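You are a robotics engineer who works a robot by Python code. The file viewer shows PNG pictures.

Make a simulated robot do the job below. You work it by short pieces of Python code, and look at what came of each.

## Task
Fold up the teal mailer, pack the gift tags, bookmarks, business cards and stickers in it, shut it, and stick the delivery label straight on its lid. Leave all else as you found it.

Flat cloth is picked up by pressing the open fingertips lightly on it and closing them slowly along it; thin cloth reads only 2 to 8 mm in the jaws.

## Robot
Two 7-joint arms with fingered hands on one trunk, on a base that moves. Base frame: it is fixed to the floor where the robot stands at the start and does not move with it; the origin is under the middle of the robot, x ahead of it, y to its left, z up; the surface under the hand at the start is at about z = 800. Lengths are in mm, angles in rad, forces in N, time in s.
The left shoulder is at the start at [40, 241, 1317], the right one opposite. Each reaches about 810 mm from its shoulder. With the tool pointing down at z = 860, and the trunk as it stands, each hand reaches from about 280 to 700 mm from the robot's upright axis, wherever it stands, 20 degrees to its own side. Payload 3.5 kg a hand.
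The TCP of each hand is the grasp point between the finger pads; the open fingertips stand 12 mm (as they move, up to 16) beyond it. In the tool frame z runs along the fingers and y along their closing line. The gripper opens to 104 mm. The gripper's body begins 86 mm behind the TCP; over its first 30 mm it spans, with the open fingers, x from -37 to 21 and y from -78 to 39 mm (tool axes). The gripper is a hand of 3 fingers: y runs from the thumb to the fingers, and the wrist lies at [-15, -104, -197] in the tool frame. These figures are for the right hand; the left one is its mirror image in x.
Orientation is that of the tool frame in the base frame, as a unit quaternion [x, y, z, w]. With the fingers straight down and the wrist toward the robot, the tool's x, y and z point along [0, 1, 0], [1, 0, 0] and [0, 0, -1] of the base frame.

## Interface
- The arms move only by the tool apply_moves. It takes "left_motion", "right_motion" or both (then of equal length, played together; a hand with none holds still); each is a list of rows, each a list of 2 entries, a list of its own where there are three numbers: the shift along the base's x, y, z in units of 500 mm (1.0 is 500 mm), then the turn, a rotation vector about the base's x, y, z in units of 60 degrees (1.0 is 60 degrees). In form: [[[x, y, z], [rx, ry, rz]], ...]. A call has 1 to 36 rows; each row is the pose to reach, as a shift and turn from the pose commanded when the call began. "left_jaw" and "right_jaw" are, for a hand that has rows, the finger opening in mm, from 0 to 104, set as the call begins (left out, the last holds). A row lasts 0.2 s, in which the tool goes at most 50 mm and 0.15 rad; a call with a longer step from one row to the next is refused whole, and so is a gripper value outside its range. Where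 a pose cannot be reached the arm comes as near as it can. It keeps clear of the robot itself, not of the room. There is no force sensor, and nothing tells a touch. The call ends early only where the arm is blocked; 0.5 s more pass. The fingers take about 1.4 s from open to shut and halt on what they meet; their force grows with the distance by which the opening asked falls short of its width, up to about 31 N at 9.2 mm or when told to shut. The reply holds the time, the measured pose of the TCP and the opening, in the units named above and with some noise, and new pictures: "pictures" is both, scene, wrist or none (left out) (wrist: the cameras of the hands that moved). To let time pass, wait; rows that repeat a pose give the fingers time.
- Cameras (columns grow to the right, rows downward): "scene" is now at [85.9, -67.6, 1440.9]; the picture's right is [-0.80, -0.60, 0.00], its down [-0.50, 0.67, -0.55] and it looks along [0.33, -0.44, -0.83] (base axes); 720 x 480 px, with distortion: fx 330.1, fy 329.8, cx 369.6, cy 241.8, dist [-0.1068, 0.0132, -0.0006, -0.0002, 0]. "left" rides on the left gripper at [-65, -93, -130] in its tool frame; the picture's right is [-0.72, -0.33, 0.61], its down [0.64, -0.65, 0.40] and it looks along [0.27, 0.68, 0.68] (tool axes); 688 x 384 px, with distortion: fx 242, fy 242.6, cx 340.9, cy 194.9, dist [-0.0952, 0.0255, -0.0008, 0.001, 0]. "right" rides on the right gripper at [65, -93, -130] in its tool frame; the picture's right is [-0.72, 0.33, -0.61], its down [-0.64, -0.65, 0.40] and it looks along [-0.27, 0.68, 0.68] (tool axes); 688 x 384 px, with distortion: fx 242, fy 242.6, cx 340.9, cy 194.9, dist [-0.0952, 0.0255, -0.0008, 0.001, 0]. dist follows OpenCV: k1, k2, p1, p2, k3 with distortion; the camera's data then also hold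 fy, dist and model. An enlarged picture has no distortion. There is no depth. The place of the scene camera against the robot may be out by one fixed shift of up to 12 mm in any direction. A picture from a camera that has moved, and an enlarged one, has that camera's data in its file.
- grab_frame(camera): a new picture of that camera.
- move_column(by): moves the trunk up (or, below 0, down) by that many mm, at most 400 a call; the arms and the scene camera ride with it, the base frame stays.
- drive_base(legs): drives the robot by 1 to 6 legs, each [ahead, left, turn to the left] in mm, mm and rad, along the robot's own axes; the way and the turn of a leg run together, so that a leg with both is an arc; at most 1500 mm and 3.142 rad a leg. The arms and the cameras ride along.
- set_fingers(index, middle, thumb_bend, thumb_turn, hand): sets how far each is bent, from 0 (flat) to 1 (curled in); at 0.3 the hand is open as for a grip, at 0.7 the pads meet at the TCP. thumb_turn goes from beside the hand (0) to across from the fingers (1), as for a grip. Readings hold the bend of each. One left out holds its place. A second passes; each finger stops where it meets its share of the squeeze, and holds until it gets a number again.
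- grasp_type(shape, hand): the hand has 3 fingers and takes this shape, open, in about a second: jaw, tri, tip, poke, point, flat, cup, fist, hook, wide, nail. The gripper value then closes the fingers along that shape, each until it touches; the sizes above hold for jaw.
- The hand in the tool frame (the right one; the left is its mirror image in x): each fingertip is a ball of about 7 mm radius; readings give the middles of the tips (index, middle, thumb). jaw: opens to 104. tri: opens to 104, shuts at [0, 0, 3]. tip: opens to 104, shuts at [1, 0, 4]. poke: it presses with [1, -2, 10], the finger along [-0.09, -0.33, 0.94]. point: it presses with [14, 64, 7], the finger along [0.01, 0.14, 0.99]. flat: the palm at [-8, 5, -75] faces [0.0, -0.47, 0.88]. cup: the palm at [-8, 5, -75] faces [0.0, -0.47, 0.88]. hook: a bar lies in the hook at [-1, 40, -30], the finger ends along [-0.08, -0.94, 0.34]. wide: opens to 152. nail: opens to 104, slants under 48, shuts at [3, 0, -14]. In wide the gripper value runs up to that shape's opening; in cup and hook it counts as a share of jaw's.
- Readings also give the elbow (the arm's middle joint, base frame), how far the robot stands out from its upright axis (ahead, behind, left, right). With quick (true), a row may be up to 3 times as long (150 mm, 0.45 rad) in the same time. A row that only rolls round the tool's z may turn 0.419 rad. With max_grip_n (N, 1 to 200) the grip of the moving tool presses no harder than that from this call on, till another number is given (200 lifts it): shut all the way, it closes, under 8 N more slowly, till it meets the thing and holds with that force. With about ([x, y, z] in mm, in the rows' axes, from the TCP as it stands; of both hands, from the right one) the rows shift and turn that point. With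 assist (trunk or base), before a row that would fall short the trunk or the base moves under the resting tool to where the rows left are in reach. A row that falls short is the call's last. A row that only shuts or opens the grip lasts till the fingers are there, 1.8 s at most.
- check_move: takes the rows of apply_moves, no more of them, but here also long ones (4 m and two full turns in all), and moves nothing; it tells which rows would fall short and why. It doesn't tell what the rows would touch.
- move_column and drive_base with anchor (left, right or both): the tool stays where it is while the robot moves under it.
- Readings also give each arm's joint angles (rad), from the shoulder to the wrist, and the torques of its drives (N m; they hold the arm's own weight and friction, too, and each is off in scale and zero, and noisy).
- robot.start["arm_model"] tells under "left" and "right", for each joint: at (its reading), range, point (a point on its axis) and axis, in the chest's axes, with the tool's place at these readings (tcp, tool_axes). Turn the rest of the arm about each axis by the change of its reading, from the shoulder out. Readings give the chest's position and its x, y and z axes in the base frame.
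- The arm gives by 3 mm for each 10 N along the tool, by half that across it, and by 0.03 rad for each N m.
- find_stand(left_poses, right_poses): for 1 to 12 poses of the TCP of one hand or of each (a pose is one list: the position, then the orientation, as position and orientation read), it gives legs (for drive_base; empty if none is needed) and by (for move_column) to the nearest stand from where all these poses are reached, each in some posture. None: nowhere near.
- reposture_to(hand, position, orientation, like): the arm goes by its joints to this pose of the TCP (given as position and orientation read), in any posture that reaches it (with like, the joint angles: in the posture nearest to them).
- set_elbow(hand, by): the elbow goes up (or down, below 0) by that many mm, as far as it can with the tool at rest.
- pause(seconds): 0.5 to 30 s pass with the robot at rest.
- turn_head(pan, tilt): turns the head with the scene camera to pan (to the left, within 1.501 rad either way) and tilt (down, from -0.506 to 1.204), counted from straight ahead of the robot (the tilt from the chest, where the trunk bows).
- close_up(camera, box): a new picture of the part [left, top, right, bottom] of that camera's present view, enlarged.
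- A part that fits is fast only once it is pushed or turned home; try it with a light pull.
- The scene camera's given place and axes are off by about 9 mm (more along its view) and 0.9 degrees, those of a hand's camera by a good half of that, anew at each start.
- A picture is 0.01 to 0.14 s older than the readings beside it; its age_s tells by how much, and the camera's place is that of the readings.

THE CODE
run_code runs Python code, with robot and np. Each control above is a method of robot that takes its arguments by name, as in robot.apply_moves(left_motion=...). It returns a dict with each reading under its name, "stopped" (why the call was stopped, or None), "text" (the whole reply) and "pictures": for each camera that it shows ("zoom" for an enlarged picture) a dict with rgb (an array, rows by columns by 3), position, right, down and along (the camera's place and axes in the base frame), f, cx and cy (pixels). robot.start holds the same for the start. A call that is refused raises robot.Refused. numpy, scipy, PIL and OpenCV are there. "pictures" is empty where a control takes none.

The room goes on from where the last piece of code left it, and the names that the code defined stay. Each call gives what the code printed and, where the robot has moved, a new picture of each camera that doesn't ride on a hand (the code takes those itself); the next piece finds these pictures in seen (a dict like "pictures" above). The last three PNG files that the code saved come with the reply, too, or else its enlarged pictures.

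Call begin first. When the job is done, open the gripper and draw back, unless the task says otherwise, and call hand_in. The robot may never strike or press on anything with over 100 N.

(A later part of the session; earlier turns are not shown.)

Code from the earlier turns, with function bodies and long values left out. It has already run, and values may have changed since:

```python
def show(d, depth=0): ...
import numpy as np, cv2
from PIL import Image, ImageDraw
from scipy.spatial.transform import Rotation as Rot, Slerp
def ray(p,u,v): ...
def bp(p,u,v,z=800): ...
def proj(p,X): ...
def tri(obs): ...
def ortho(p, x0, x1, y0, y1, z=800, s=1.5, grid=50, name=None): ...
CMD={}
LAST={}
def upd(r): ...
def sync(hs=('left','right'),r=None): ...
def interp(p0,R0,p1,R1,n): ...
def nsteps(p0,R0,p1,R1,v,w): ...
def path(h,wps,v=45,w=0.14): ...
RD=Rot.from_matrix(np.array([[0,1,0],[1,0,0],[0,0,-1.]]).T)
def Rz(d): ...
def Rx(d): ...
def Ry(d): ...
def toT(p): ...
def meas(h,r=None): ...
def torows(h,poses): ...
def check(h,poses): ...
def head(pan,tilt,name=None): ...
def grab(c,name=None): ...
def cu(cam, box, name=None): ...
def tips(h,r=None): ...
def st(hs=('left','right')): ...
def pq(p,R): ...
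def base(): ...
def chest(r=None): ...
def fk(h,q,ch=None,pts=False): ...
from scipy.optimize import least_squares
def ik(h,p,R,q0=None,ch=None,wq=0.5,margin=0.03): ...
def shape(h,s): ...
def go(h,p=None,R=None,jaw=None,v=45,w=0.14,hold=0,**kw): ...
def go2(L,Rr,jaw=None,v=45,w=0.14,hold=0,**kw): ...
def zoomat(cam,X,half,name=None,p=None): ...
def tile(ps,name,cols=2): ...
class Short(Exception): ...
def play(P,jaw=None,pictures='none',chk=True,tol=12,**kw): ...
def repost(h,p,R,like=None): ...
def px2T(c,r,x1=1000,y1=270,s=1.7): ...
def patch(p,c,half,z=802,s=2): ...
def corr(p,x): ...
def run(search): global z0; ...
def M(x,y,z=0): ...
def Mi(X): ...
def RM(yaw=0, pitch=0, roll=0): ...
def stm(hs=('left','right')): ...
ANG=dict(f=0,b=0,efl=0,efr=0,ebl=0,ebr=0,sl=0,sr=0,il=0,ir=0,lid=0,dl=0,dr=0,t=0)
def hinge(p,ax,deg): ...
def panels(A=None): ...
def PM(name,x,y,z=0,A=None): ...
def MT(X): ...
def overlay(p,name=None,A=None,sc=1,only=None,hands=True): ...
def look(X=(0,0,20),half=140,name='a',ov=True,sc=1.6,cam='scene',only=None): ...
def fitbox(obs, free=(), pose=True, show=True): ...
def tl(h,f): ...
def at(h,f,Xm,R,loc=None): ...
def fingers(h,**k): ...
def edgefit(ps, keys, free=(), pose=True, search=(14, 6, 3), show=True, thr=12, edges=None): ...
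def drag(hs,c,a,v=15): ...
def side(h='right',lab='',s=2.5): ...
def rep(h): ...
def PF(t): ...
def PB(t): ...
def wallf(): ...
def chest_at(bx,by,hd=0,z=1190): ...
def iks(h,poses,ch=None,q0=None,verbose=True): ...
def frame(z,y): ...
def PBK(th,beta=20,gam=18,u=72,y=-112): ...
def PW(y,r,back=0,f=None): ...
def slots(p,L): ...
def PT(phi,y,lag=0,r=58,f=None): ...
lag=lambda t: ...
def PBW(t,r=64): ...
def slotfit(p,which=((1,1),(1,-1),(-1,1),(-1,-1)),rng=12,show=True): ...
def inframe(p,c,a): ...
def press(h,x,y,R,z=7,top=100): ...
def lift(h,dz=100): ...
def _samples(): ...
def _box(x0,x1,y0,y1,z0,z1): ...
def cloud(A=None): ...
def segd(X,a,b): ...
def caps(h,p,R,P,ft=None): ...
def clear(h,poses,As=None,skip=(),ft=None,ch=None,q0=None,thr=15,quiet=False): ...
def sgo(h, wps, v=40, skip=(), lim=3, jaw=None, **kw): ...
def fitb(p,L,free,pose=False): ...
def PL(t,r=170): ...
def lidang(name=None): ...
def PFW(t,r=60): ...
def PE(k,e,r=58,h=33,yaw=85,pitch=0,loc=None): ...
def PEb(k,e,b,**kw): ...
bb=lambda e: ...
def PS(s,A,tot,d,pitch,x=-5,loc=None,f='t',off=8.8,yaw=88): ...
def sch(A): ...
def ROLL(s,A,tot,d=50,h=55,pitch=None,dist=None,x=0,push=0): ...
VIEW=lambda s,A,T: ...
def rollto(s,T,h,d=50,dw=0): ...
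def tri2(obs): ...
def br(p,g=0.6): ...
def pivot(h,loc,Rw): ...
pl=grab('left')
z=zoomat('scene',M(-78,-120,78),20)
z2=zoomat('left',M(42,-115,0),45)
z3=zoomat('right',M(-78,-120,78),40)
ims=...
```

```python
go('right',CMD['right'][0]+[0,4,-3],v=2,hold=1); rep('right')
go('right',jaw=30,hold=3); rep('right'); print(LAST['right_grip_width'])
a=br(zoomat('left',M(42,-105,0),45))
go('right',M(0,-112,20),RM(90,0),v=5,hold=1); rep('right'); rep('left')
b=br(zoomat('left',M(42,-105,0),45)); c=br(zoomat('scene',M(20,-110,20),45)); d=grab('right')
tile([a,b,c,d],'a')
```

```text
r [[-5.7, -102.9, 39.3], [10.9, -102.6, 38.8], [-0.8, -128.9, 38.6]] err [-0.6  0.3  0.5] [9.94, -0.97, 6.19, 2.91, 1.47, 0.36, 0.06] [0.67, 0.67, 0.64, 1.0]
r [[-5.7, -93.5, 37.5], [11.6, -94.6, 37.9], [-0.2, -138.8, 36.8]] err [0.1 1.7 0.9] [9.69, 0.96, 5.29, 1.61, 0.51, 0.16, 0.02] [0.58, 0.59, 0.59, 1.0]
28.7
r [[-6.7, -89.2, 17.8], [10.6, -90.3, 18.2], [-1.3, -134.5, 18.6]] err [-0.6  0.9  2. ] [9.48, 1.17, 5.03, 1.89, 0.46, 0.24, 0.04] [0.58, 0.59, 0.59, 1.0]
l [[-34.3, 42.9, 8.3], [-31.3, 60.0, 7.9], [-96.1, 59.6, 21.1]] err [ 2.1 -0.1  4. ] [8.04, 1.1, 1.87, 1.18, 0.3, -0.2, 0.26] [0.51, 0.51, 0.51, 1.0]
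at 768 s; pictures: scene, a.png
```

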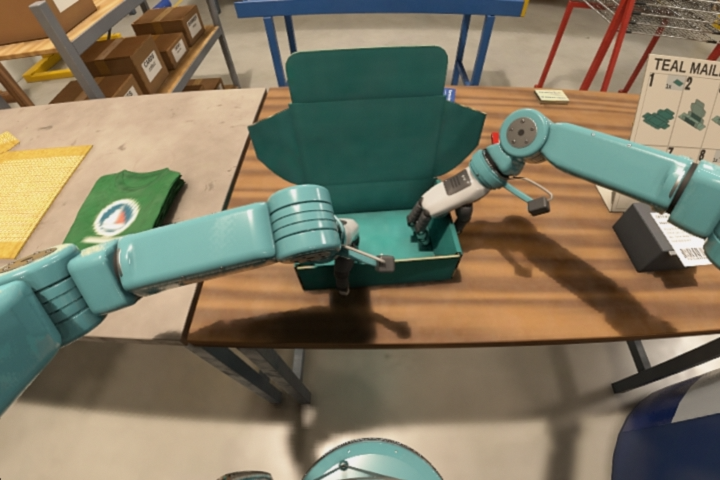

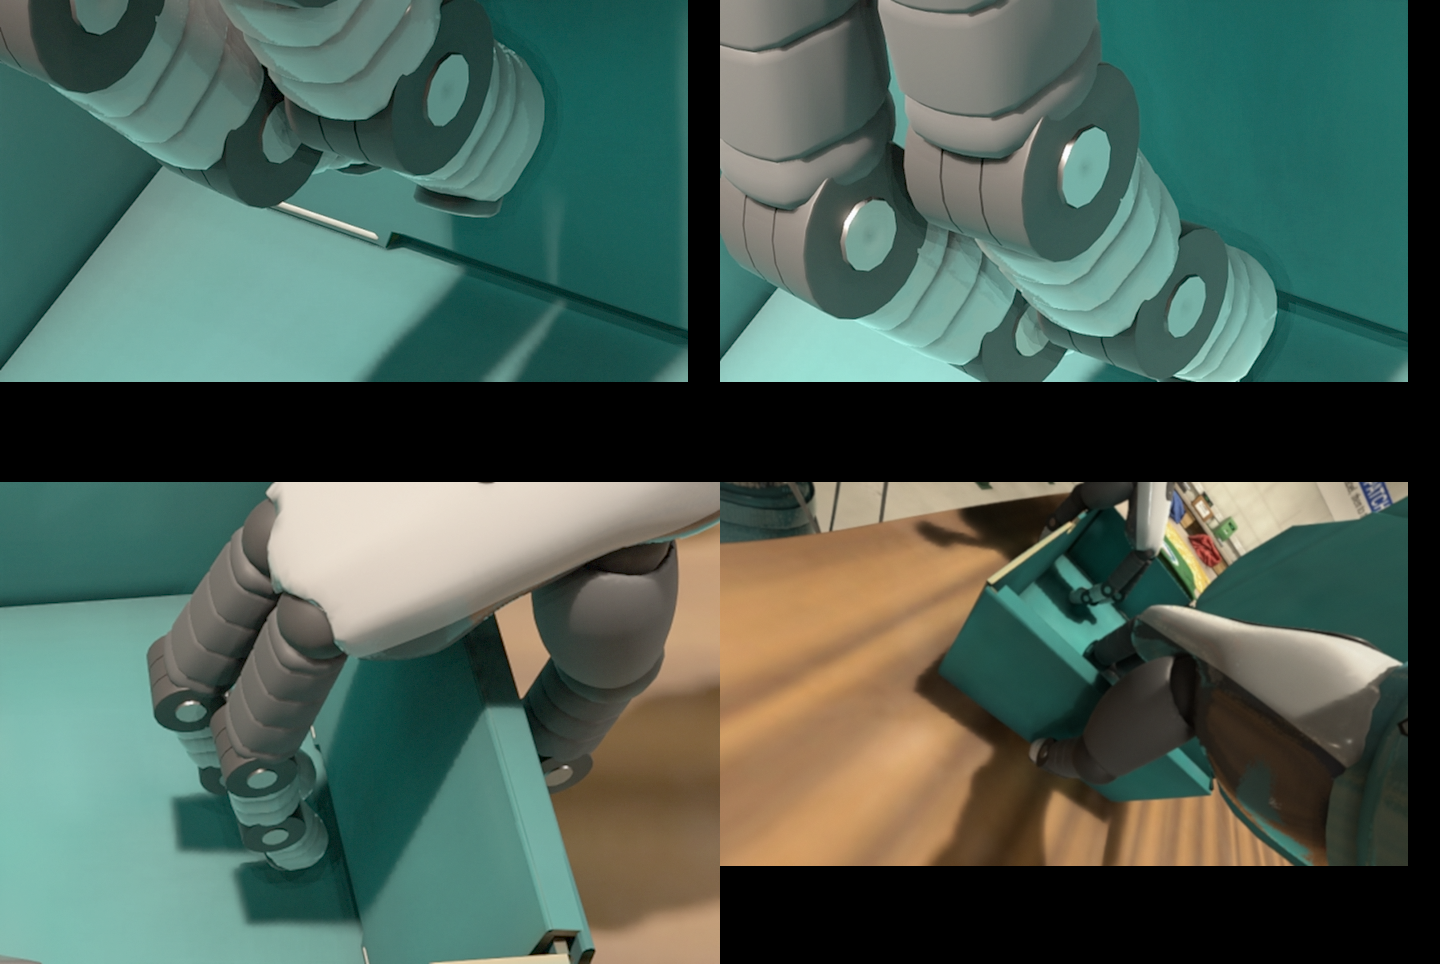

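```python
ims=[]
for w_,y_ in ((20,-116),(13,-119),(6,-121.5),(0,-122)):
    go('right',M(0,y_,21),RM(90,0),jaw=w_,v=2,hold=3); print(LAST['right_grip_width'],end=' '); rep('right')
    ims+=[br(zoomat('scene',M(20,-110,20),45))]
rep('left')
tile(ims,'a')
```

```text
20.2 r [[-6.8, -100.4, 19.5], [9.6, -98.5, 19.7], [-1.8, -131.6, 19.8]] err [-1.   1.   1.2] [10.19, 0.19, 5.26, 1.78, 0.54, 0.25, 0.01] [0.65, 0.63, 0.63, 1.0]
13.7 r [[-7.1, -106.5, 18.8], [10.1, -104.4, 19.9], [-1.5, -129.2, 19.8]] err [-1.4  1.6  1.1] [10.41, 0.43, 5.53, 1.79, 0.64, 0.23, 0.04] [0.68, 0.67, 0.65, 1.0]
8.5 r [[-6.9, -108.8, 18.4], [10.2, -108.4, 18.4], [-1.2, -129.0, 20.2]] err [-1.   2.2  1. ] [9.35, 2.09, 4.2, 0.69, -0.11, -0.22, 0.02] [0.68, 0.67, 0.67, 1.0]
5.8 r [[-8.7, -110.1, 20.4], [8.2, -109.4, 19.9], [-3.4, -128.2, 20.5]] err [-3.2  2.5  1.5] [9.94, 2.39, 4.82, 0.4, -0.08, -0.13, -0.01] [0.69, 0.68, 0.68, 1.0]
l [[-34.1, 40.8, 9.8], [-31.0, 58.1, 8.8], [-95.0, 57.6, 22.8]] err [ 2.4 -1.9  5.1] [8.65, 1.55, 1.72, 1.32, 0.08, -0.36, 0.26] [0.51, 0.51, 0.51, 1.0]
at 773 s; pictures: scene, a.png
```

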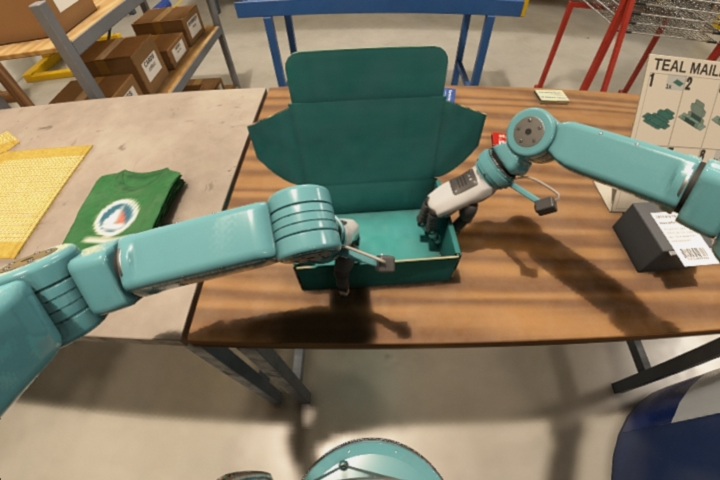

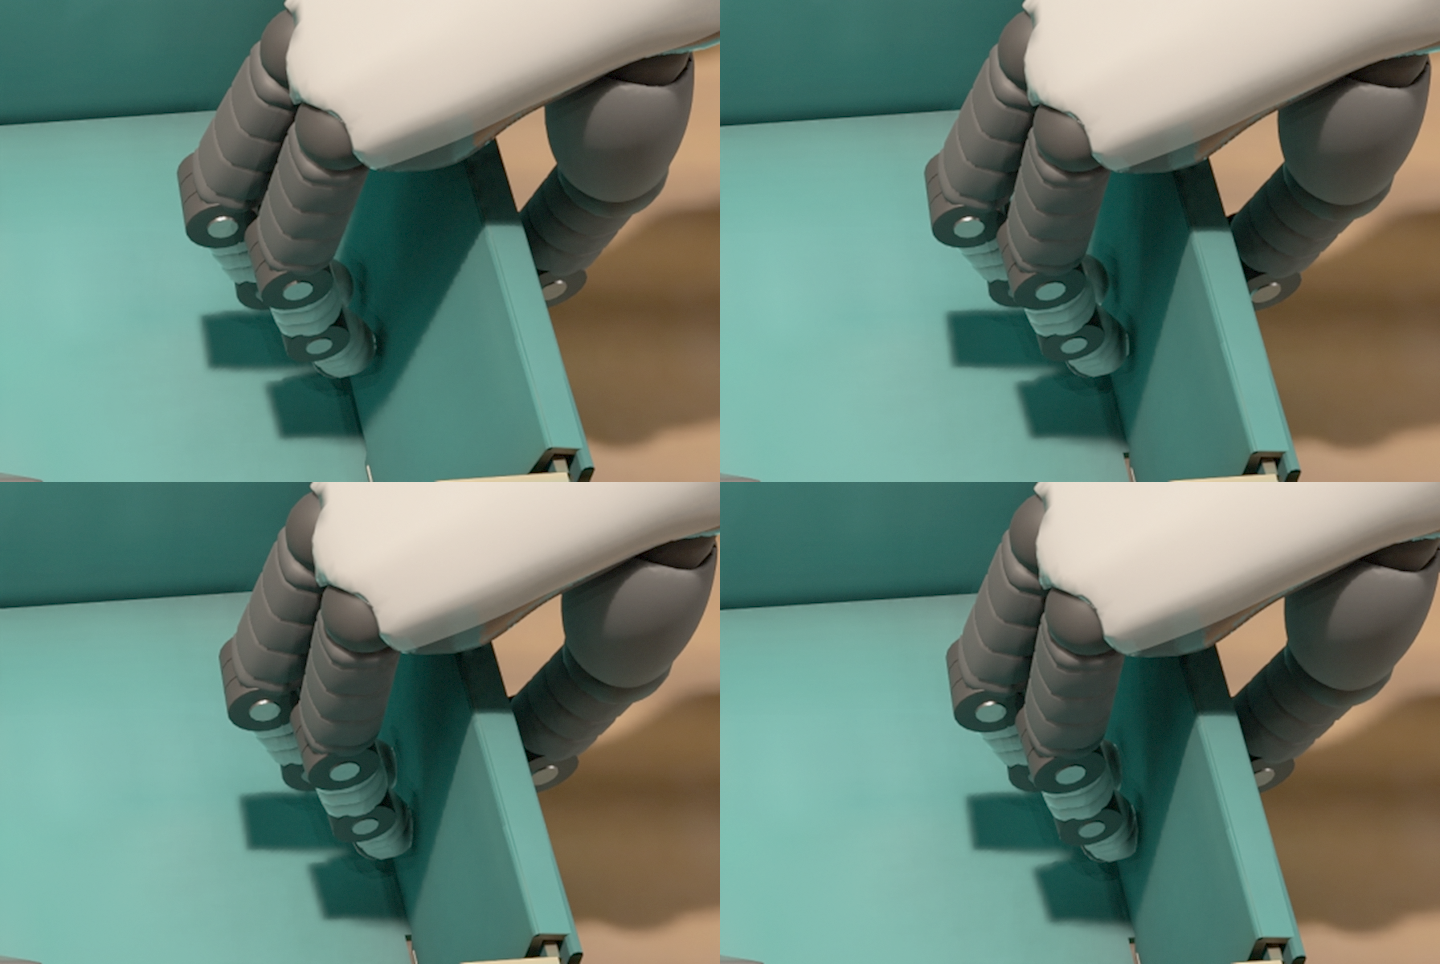

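```python
go('right',M(0,-120.5,17),RM(90,0),v=2,hold=2); rep('right')
go('right',M(0,-120.5,21),RM(90,0),v=2,jaw=10,hold=2); rep('right')
a=br(zoomat('scene',M(-30,-115,30),25))
go('right',jaw=20,hold=2); go('right',jaw=34,hold=2); rep('right')
go('right',M(0,-120.5,60),v=10)
b=br(zoomat('scene',M(-30,-115,30),25)); c=br(zoomat('left',M(42,-118,0),25)); d=br(zoomat('scene',M(42,-118,0),25))
tile([a,b,c,d],'a')
```

```text
r [[-8.0, -109.7, 18.8], [9.3, -109.6, 18.4], [-1.5, -128.0, 19.1]] err [-2.1  0.9  4. ] [8.24, 1.22, 3.46, 0.68, -0.56, 0.5, -0.1] [0.69, 0.69, 0.68, 1.0]
r [[-5.8, -108.9, 19.8], [11.5, -107.6, 20.1], [-1.2, -130.5, 21.0]] err [0.1 0.9 1.9] [10.03, 0.52, 5.4, 1.37, 0.38, 0.32, 0.02] [0.67, 0.67, 0.65, 1.0]
r [[-5.6, -95.7, 19.2], [11.4, -95.1, 19.1], [0.5, -144.4, 20.1]] err [0.2 1.  2.2] [10.08, 0.93, 5.23, 1.7, 0.49, 0.18, 0.02] [0.57, 0.57, 0.57, 1.0]
at 780 s; pictures: scene, a.png
```

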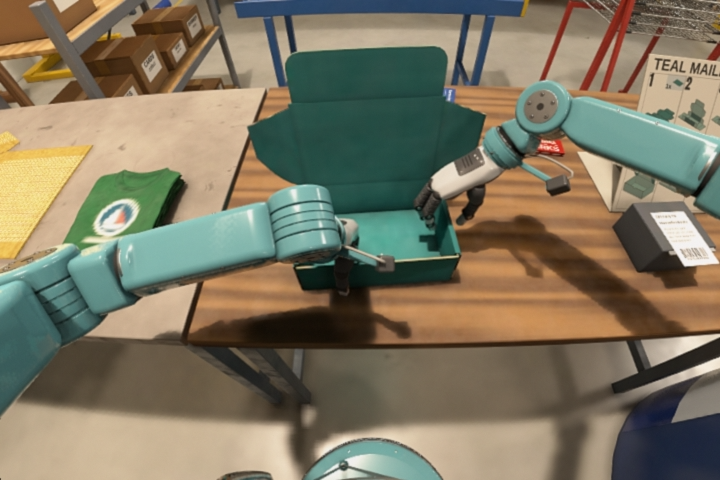

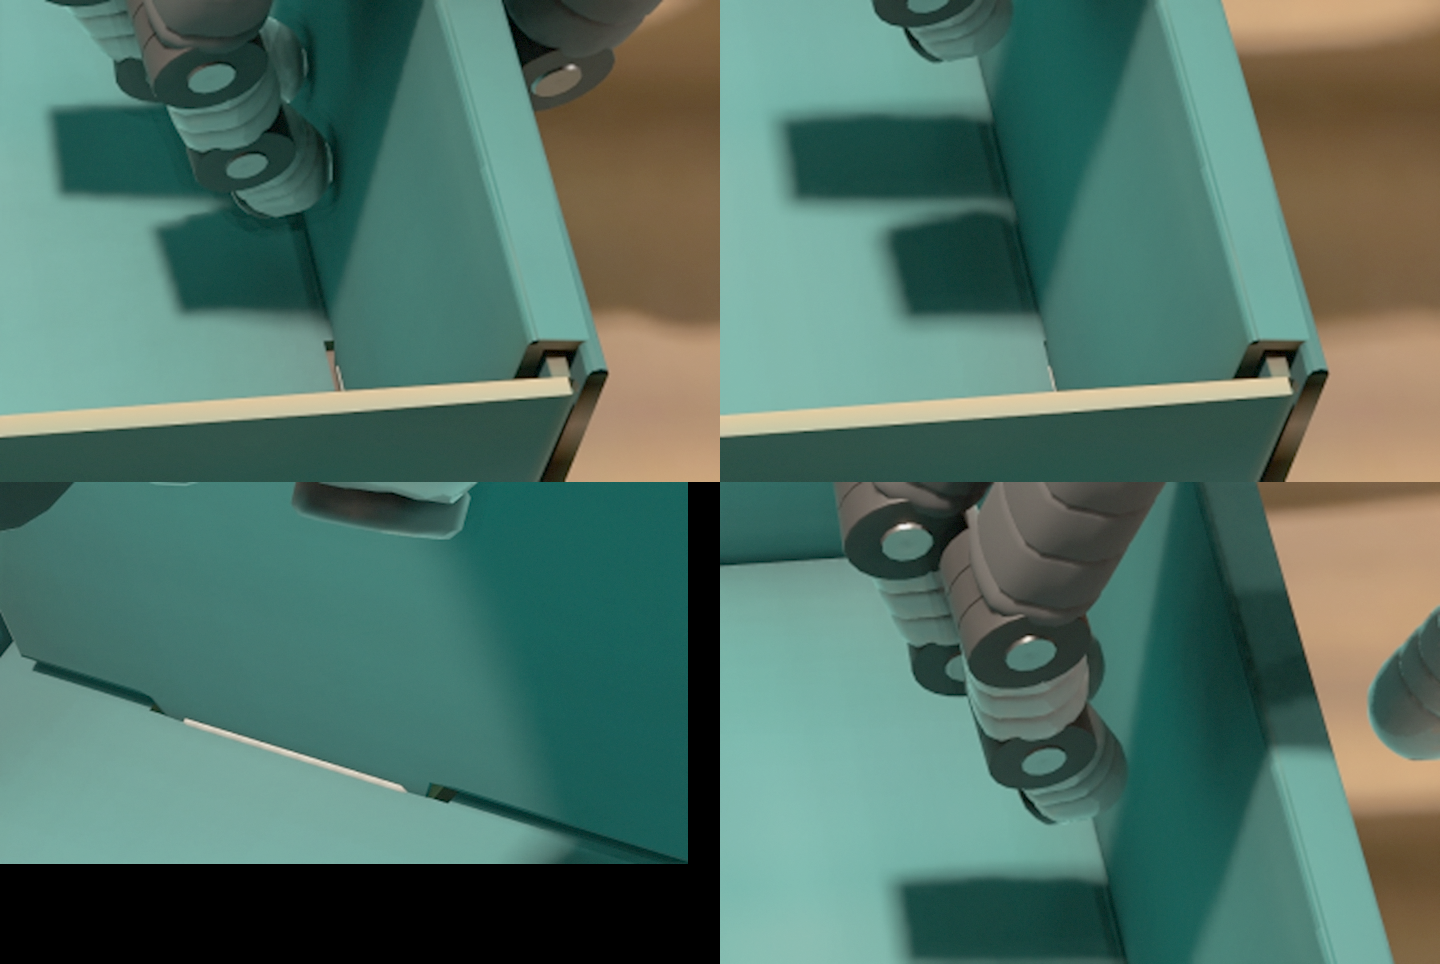

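```python
ANG.update(sr=90,ir=180,pr=88)
go('right',M(0,-120.5,120),v=20)
go('left',CMD['left'][0]+[-3,0,8],v=3); go('left',CMD['left'][0]+[-4,0,25],v=8); go('left',CMD['left'][0]+[-4,0,90],v=20)
go2((M(-120,260,200),RM(-40,0)),(M(-110,-250,200),RM(50,0)),v=35)
st()
p=look((0,0,40),120,'a',ov=False,sc=1.5)
head(-0.45,0.62); ps=grab('scene','b')
```

```text
left tcp [ 352.4  169.5 1003.4] err [-0.2  2.9  1.4] [0.  0.  0.1] w 50.8 elbow [ 112.  468. 1168.] q [1.063, 1.438, -0.838, 2.503, 1.323, -1.098, 0.459]
   tips [[374.8, 145.9, 999.6], [385.0, 159.8, 999.8], [325.8, 188.9, 999.7]]
right tcp [ 396.8 -341.5 1003.5] err [-0.8  0.   1.5] [ 0.2 -0.1 -0.4] w 33.3 elbow [ 125. -606. 1186.] q [1.667, 1.414, -1.478, 2.175, 1.721, -0.976, -0.211]
   tips [[406.2, -318.8, 999.6], [420.3, -328.4, 999.5], [382.4, -361.8, 1000.3]]
at 788 s; pictures: scene, a.png, b.png
```

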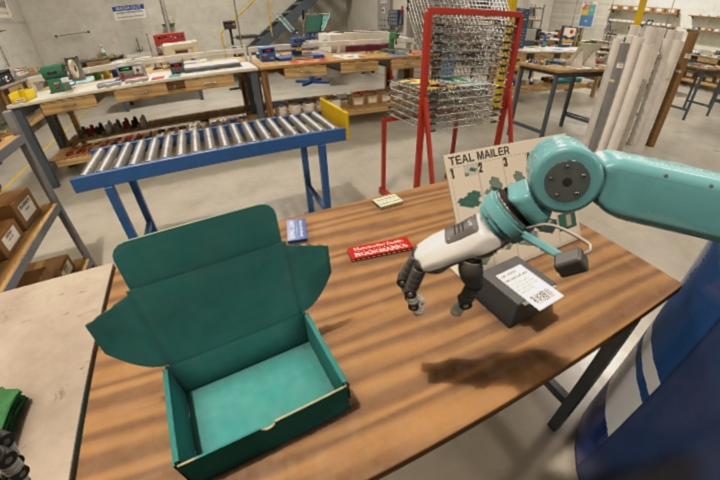

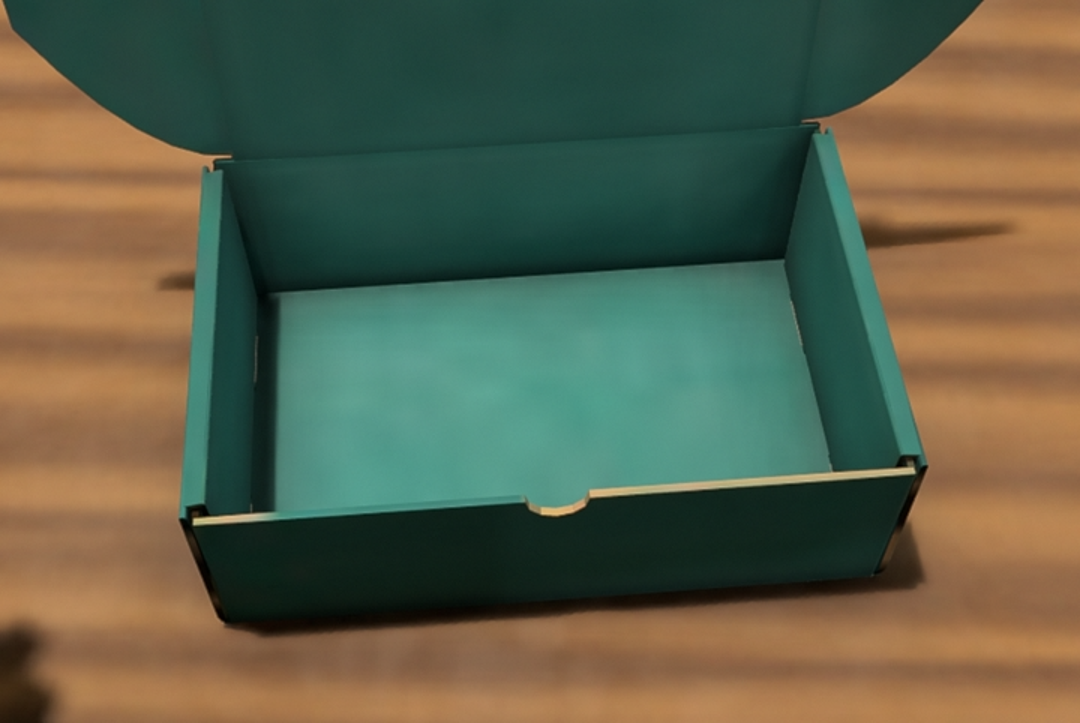

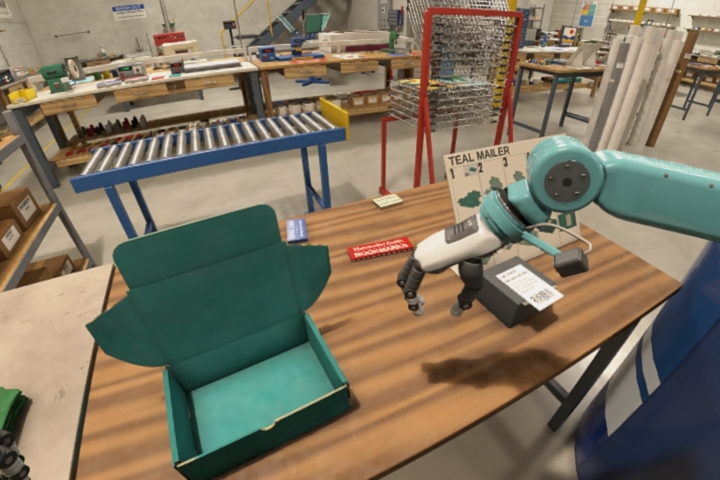

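```python
print(LAST['text'][-1500:])
for nm,u,v in (('conv leg R',312,212),('conv leg R2',328,207),('rack foot',383,192),('conv leg L',150,232),('shelf leg',100,265),('table leg',553,428)):
    print(nm,np.round(bp(ps,u,v,z=0)))
for nm,u,v in (('conv corner L',72,182),('conv corner R',347,130)):
    print(nm,[np.round(bp(ps,u,v,z=z)) for z in (650,750,850)])
for nm,u,v in (('table R near',682,283),('table far',445,182)):
    print(nm,np.round(bp(ps,u,v,z=800)))
za=cu('scene',[270,205,330,245]); zb=cu('scene',[340,220,420,273]); zc=cu('scene',[360,180,420,220])
tile([za,zb,zc],'a')
```

```text
clock: 787.9
left_position: [390.5, 22.3, 1003.8]
left_orientation: [0.962, 0.274, 0.0, -0.001]
left_grip_width: 50.8
left_shape: jaw
left_bend: [0.5, 0.51, 0.51, 1.0]
left_fingertips: [[-5.9, 32.0, 3.8], [11.3, 32.1, 3.6], [0.1, -32.9, 3.7]]
left_joint angles: [1.066, 1.433, -0.838, 2.501, 1.323, -1.107, 0.463]
left_joint torques: [6.32, 4.87, 4.43, -0.2, -0.34, 0.5, 0.32]
left_elbow: [280.1, 389.5, 1167.1]
right_position: [237.3, -465.0, 1003.1]
right_orientation: [0.49, 0.872, 0.001, -0.001]
right_grip_width: 33.3
right_shape: jaw
right_bend: [0.57, 0.57, 0.57, 1.0]
right_fingertips: [[5.9, 23.8, 4.0], [-11.1, 24.5, 4.1], [-0.5, -24.9, 3.1]]
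right_joint angles: [1.669, 1.412, -1.477, 2.171, 1.726, -0.981, -0.216]
right_joint torques: [5.12, 0.25, 5.32, 0.39, 0.14, 0.53, 0.0]
right_elbow: [-113.0, -607.7, 1185.8]
trunk travel left (down, up): [-286.0, 468.0]
robot x, y, heading: [-47.3, -60.6, -0.397]
stands out: [470.0, 240.0, 603.0, 599.0]
chest position: [-0.1, -78.5, 1190.9]
chest axes: [[0.9156, -0.3771, -0.1397], [0.3808, 0.9247, 0.0], [0.1292, -0.0532, 0.9902]]
head pan, tilt: [-0.45, 0.618]
conv leg R [2395. -696.    0.]
conv leg R2 [2411. -837.    0.]
rack foot [ 2438. -1357.     0.]
conv leg L [2705.  522.    0.]
shelf leg [2418.  841.    0.]
table leg [  344. -1020.     0.]
conv corner L [array([2272.,  686.,  650.]), array([1964.,  567.,  750.]), array([1655.,  448.,  850.])]
conv corner R [array([2255., -974.,  650.]), array([1949., -850.,  750.]), array([1643., -727.,  850.])]
table R near [  305. -1076.   800.]
table far [1039. -864.  800.]
at 788 s; pictures: a.png
```

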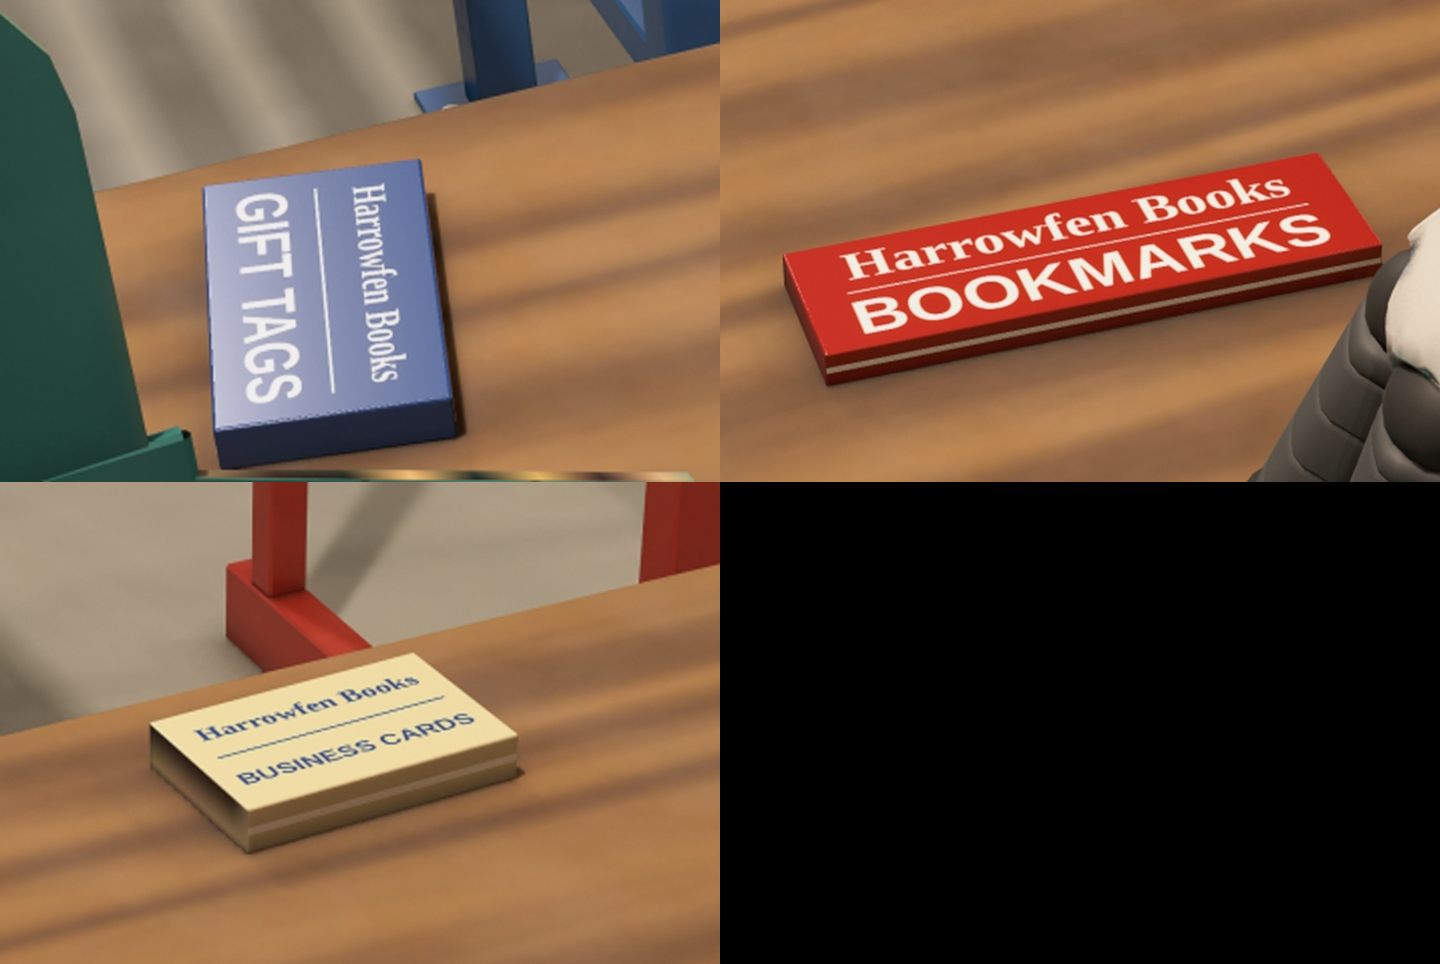

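```python
fitb(p,[(194,521,'f',-159,122),(913,471,'f',-159,-122),(524,499,'f',-159,11),(589,493,'f',-159,-11),(215,161,'b',158,122),(818,124,'b',158,-122),(181,519,'sl',-82,203.5),(925,468,'sr',-82,-203.5),(226,622,'base',-81,125),(877,573,'base',-81,-125)],free=('f','b'),pose=True)
def drive(legs,**k):
    r=upd(robot.drive_base(legs=[[float(a) for a in l] for l in legs],**k)); sync(); print('base',base(),r['stopped'],LAST['stands out']); return r
def column(by,**k):
    r=upd(robot.move_column(by=float(by),**k)); sync(); print('chest',chest()[0].round(0),r['stopped']); return r
column(150)
drive([[-180,0,0]])
st()
ims=[]
for pan in (-1.5,1.5):
    head(pan,0.6); q=grab('scene'); ims.append(q)
PL,PR=ims[1],ims[0]
tile(ims,'a',cols=1)
```

```text
box [490.3 -82.4] 3.86 {'f': 88.1, 'b': 85.5} res mm [0.1 0.3 0.4 0.3 0.6 0.4 0.6 1.7 0.2 0.6]
chest [  -3.  -71. 1339.] None
base (array([-199.5,  -70.3]), np.float64(0.2)) None [469.0, 240.0, 595.0, 592.0]
left tcp [ 173.6  167.7 1151.8] err [0. 0. 0.] [0. 0. 0.] w 50.8 elbow [ -70.  454. 1279.] q [0.815, 1.265, -0.637, 2.377, 1.295, -1.234, 0.384]
   tips [[196.1, 144.2, 1147.9], [206.2, 158.0, 1148.1], [147.0, 187.0, 1148.2]]
right tcp [ 217.3 -340.5 1153.2] err [0. 0. 0.] [0. 0. 0.] w 33.3 elbow [ -56. -591. 1290.] q [1.056, 1.253, -0.878, 2.035, 1.641, -1.152, -0.241]
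   tips [[226.5, -317.7, 1149.3], [240.7, -327.2, 1149.2], [203.0, -360.9, 1150.0]]
at 797 s; pictures: scene, a.png
```

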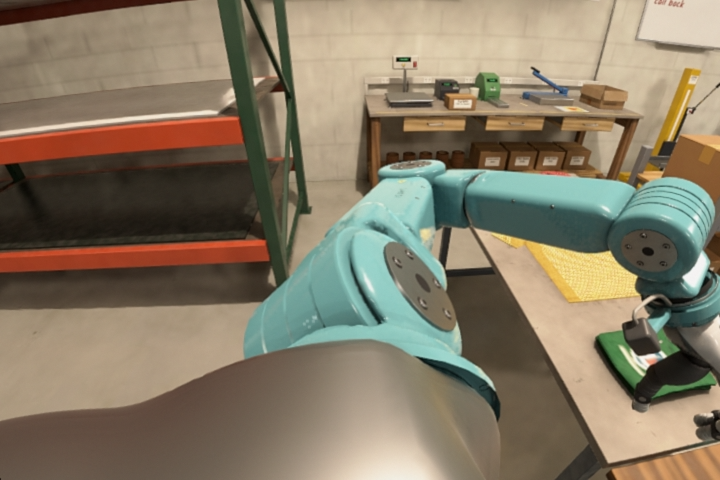

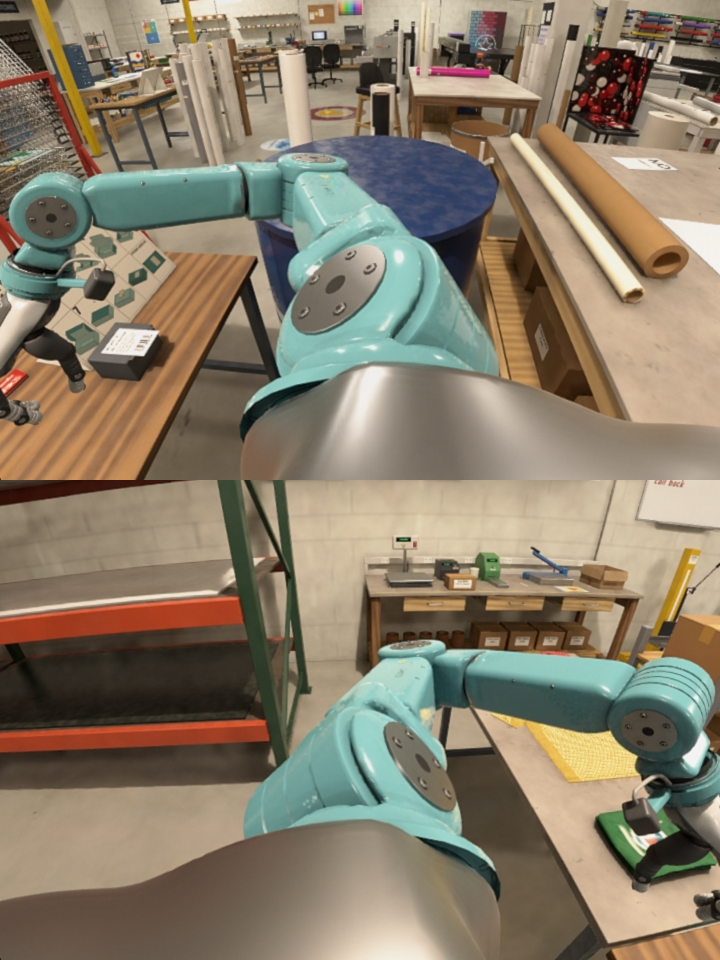

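```python
for nm,u,v in (('rear table corner',490,138),('rear edge',628,420),('rear edge2',545,250)):
    print(nm,[np.round(bp(PR,u,v,z=z)) for z in (750,850,900)])
for nm,u,v in (('rear shelf',482,245),('rear shelf2',503,365)): print(nm,[np.round(bp(PR,u,v,z=z)) for z in (150,250)])
for nm,u,v in (('drum L',262,215),('drum R',497,180),('drum far',380,136)): print(nm,[np.round(bp(PR,u,v,z=z)) for z in (900,1000,1100)])
for nm,u,v in (('rack foot',280,288),('rack foot2',305,212),('t2 leg',440,290),('bench leg',375,200)): print(nm,np.round(bp(PL,u,v,z=0)))
for nm,u,v in (('t2 corner',455,205),('t2 edge',606,465)): print(nm,np.round(bp(PL,u,v,z=800)))
head(0.7,0.5); PL2=grab('scene','a')
head(-0.9,0.6); PR2=grab('scene','b')
```

```text
rear table corner [array([ -880., -2632.,   750.]), array([ -782., -2302.,   850.]), array([ -734., -2137.,   900.])]
rear edge [array([-729., -560.,  750.]), array([-652., -511.,  850.]), array([-614., -486.,  900.])]
rear edge2 [array([ -761., -1231.,   750.]), array([ -680., -1090.,   850.]), array([ -639., -1020.,   900.])]
rear shelf [array([ -811., -2112.,   150.]), array([ -762., -1968.,   250.])]
rear shelf2 [array([ -711., -1132.,   150.]), array([ -670., -1062.,   250.])]
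drum L [array([  299., -1187.,   900.]), array([  220., -1018.,  1000.]), array([ 142., -849., 1100.])]
drum R [array([ -619., -1532.,   900.]), array([ -541., -1305.,  1000.]), array([ -464., -1077.,  1100.])]
drum far [array([  -88., -2128.,   900.]), array([ -100., -1799.,  1000.]), array([ -113., -1470.,  1100.])]
rack foot [-646. 1697.    0.]
rack foot2 [-562. 2709.    0.]
t2 leg [ 404. 1583.    0.]
bench leg [  97. 2877.    0.]
t2 corner [ 301. 1275.  800.]
t2 edge [307. 228. 800.]
at 800 s; pictures: scene, a.png, b.png
```

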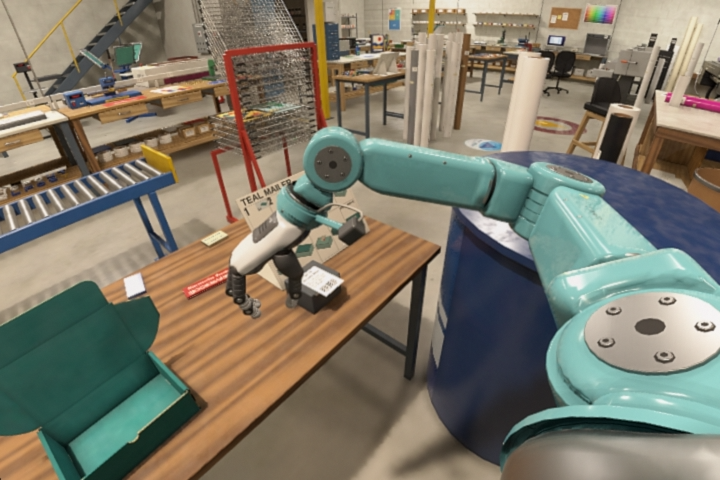

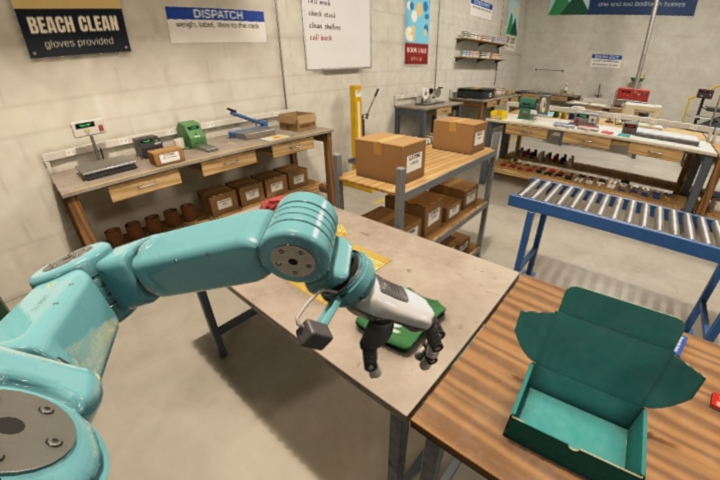

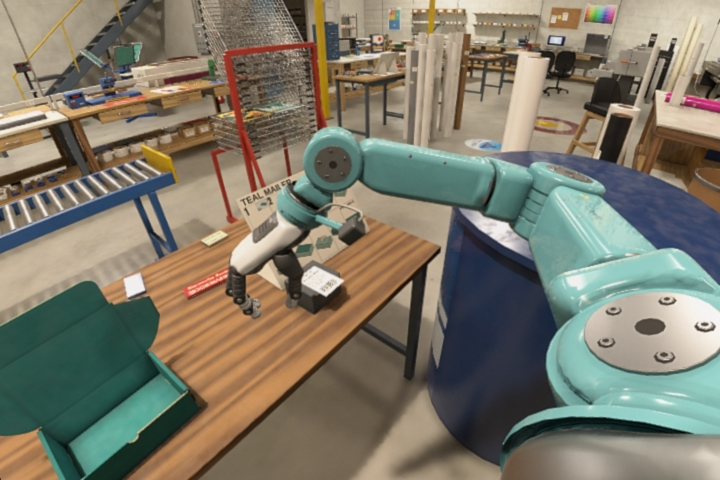

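```python
X=bp(PL2,478,256,z=0); print('cart far leg',np.round(X))
for z in (700,800,900): print(z,[np.round(bp(PL2,u,v,z=z)[:2]).tolist() for u,v in ((340,177),(400,193),(493,151))])
print('t2 far',np.round(bp(PL2,335,207,z=800)),np.round(bp(PL2,519,273,z=800)),'t2 leg',np.round(bp(PL2,223,357,z=0)))
print('conv leg',np.round(bp(PL2,518,275,z=0)),np.round(bp(PL2,530,275,z=0)))
D=np.array([bp(PR2,u,v,z=0)[:2] for u,v in ((429,385),(433,405),(443,425),(462,446),(485,460),(500,466))]); print(D.round())
s=least_squares(lambda x: np.hypot(*(D-x[:2]).T)-x[2],[-150,-1300,400]); print('drum',s.x.round(),s.fun.round())
for nm,X in (('tags',(980,-278,812)),('cards',(1020,-608,812)),('stickers',(868,-837,812)),('book',(805,-455,812))):
    for yaw in (0,-45,45):
        a,b=pq(X,Rz(yaw)*RD)
        try:
            r=robot.find_stand(right_poses=[a+b]); print(nm,yaw,{k:r[k] for k in r if k in('legs','by')} or r['text'][:200])
        except Exception as e: print(nm,e)
```

```text
cart far leg [2378.  852.    0.]
700 [[1677.0, 1786.0], [1677.0, 1215.0], [3264.0, 1179.0]]
800 [[1458.0, 1563.0], [1458.0, 1063.0], [2847.0, 1032.0]]
900 [[1239.0, 1340.0], [1239.0, 912.0], [2429.0, 885.0]]
t2 far [1067. 1216.  800.] [1052.  225.  800.] t2 leg [ 365. 1527.    0.]
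conv leg [2306.  474.    0.] [2367.  395.    0.]
[[  243. -1046.]
 [  174.  -966.]
 [   89.  -909.]
 [  -23.  -875.]
 [ -128.  -879.]
 [ -190.  -892.]]
drum [  -70. -1243.   370.] [ 0. -1.  0.  1. -1.  1.]
tags 0 {'legs': [[375.0, -150.0, 0.0], [0.0, 0.0, 1.047]], 'by': -200.0}
tags -45 {'legs': [[375.0, -75.0, 0.0], [0.0, 0.0, 1.047]], 'by': -200.0}
tags 45 {'legs': [[375.0, -225.0, 0.0], [0.0, 0.0, 1.047]], 'by': -200.0}
cards 0 {'legs': [[375.0, -450.0, 0.0], [0.0, 0.0, 1.047]], 'by': -200.0}
cards -45 {'legs': [[375.0, -375.0, 0.0], [0.0, 0.0, 1.047]], 'by': -200.0}
cards 45 {'legs': [[375.0, -525.0, 0.0], [0.0, 0.0, 1.047]], 'by': -200.0}
stickers 0 {'legs': [[375.0, -525.0, 0.0], [0.0, 0.0, 0.262]], 'by': -200.0}
stickers -45 {'legs': [[375.0, -375.0, 0.0], [0.0, 0.0, 0.524]], 'by': -200.0}
stickers 45 {'legs': [[375.0, -525.0, 0.0], [0.0, 0.0, 0.524]], 'by': -200.0}
book 0 {'legs': [[375.0, -75.0, 0.0]], 'by': -200.0}
book -45 {'legs': [[375.0, -75.0, 0.0]], 'by': -200.0}
book 45 {'legs': [[375.0, -150.0, 0.0], [0.0, 0.0, 0.262]], 'by': -200.0}
at 800 s; pictures: scene
```

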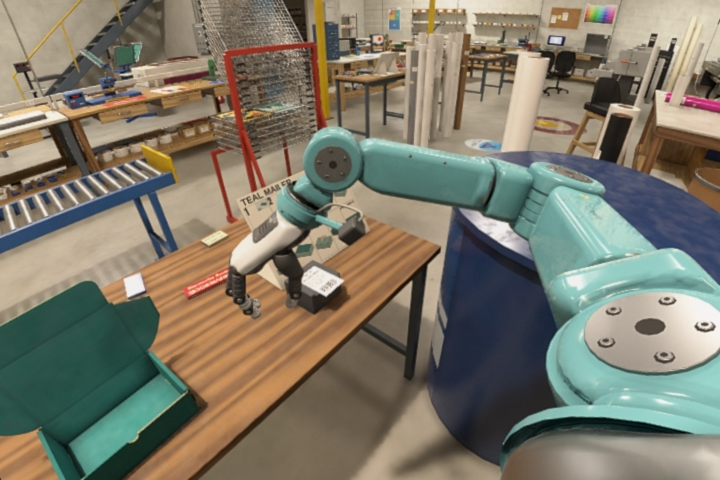

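```python
Rr=Rz(125)*Ry(-25)*RD
iks('right',[(np.array([130,-380,1000.]),Rr)])
sgo('right',[(np.array([130,-380,1000.]),Rr)],v=35)
pb=grab('right'); print(pb['position'].round())
def bodyov(p,name,sc=1.8):
    I=Image.fromarray(br(p,0.7)).resize((int(688*sc),int(384*sc)),Image.BICUBIC); D=ImageDraw.Draw(I,'RGBA'); b=base()[0]
    for z in (200,400,600,800,1000):
        X=np.array([[b[0]+x,b[1],z] for x in range(-200,351,50)],float); ok=((X-p['position'])@p['along'])>0.4*np.linalg.norm(X-p['position'],axis=1)
        for (u,v),x,o in zip(proj(p,X)*sc,range(-200,351,50),ok):
            if o:
                D.ellipse([u-2,v-2,u+2,v+2],fill=(255,0,255) if z!=800 else (255,255,0))
                if x%100==0: D.text((u+3,v),f'{x},{z}',fill=(255,255,255))
    I.save(name+'.png')
bodyov(pb,'a')
```

```text
r e 0.0 margin 0.15 j6 [ 0.7   0.93 -0.8   1.28  2.09 -1.86 -1.94] elb [ -28. -541. 1195.] wr [ 244. -517. 1135.]
[ 157. -525. 1072.]
at 803 s; pictures: scene, a.png
```

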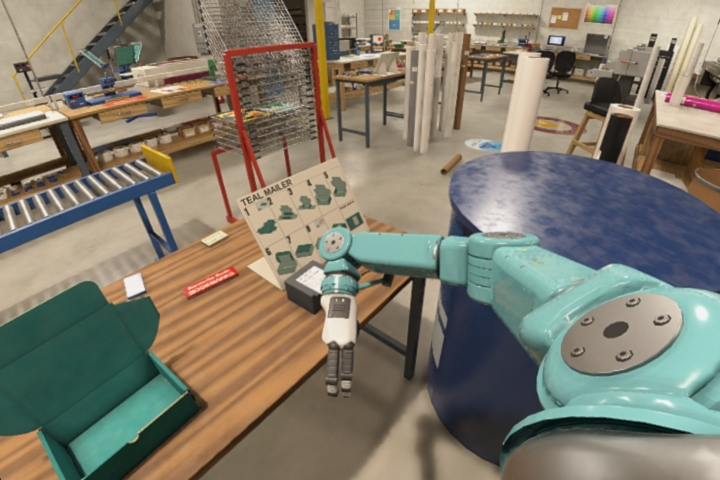

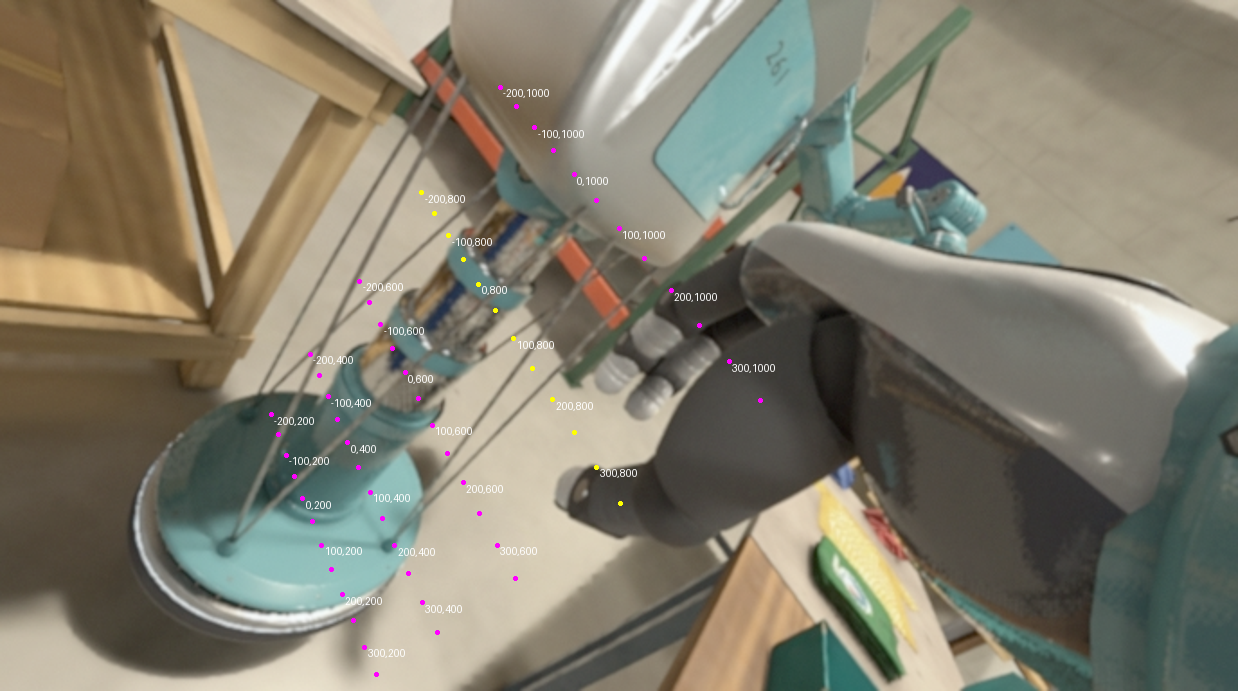

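```python
def stand(poses,h='right'):
    r=robot.find_stand(**{h+'_poses':[sum(pq(X,R),[]) for X,R in poses]})
    if r.get('legs') is None: return r['text'][:200]
    b,a=base(); b=b.copy(); a=np.radians(a)
    for l in r['legs']:
        b=b+Rot.from_euler('z',a).apply([l[0],l[1],0])[:2]; a+=l[2]
    return b.round(),round(np.degrees(a)),round(chest()[0][2]+r['by'])
for x in (900,950,1000,1040,1080,1120,1200,1300):
    print(x,stand([((x,-400,812),RD)]))
Rr=Rz(150)*Ry(-45)*RD
iks('right',[(np.array([170,-300,900.]),Rr)])
```

```text
900 (array([ 175., -144.]), 30, 1140)
950 (array([ 176., -219.]), 60, 1140)
1000 (array([ 176., -369.]), 60, 1140)
1040 (array([ 176., -369.]), 60, 1140)
1080 legs: None
by: None
1120 legs: None
by: None
1200 legs: None
by: None
1300 legs: None
by: None
r e 49.1 margin 0.03 j6 [ 1.13  0.27 -2.25  0.36  2.83 -1.98 -2.69] elb [  93. -372. 1186.] wr [ 316. -392. 1018.]
at 803 s; pictures: scene
```

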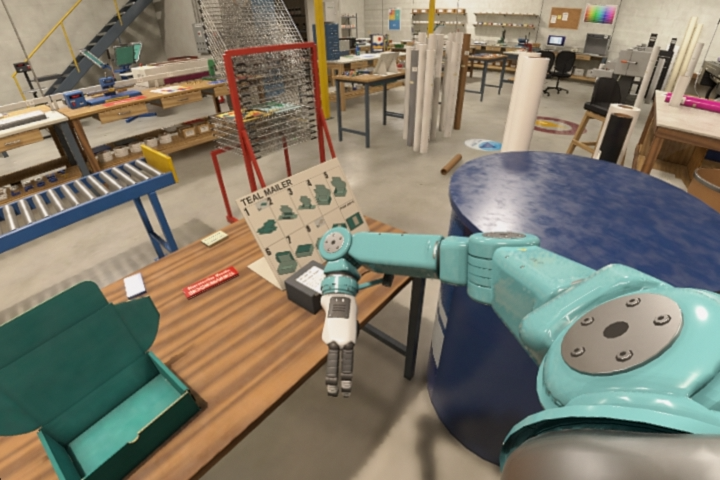

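```python
def packfit(p,top,bot):
    # top: 4 corners in order; bot: {index:(u,v)}
    T0=np.array([bp(p,u,v,z=813)[:2] for u,v in top]); c=T0.mean(0); e=T0[1]-T0[0]
    sg=np.sign(np.cross(np.r_[e,0],np.r_[T0[2]-T0[1],0])[2])
    def cor(x):
        Q=np.array([[-1,-sg],[1,-sg],[1,sg],[-1,sg]])*x[3:5]/2
        return x[:2]+Rz(x[2]).apply(np.c_[Q,np.zeros(4)])[:,:2]
    def f(x):
        C=cor(x); r=(proj(p,np.c_[C,np.full(4,800+x[5])])-np.array(top)).ravel().tolist()
        for i,uv in bot.items(): r+=(proj(p,np.r_[C[i],800])[0]-uv).tolist()
        return r
    s=least_squares(f,np.r_[c,np.degrees(np.arctan2(e[1],e[0])),np.linalg.norm(e),np.linalg.norm(T0[2]-T0[1]),13])
    print('c',s.x[:2].round(1),'dir',s.x[2].round(1),'size',s.x[3:].round(1),'res',np.abs(s.fun).max().round(1)); return s.x
IT={}
IT['tags']=packfit(za,[(213,432),(203,187),(420,159),(452,397)],{0:(218,470),3:(455,435)})
IT['book']=packfit(zb,[(63,254),(597,152),(662,246),(106,356)],{3:(107,385),2:(662,275)})
IT['cards']=packfit(zc,[(149,239),(414,171),(518,254),(248,329)],{3:(249,371),2:(517,295),0:(150,283)})
g=cu('scene',[215,150,395,270+30],'a'); G1=g
```

```text
c [ 966.  -281.7] dir -13.3 size [109.1  54.8  10.8] res 1.5
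c [ 777.3 -456. ] dir -99.2 size [169.1  50.6  10.5] res 1.6
c [ 990.6 -595.2] dir -88.4 size [84.2 55.1 13. ] res 1.3
at 803 s; pictures: a.png
```

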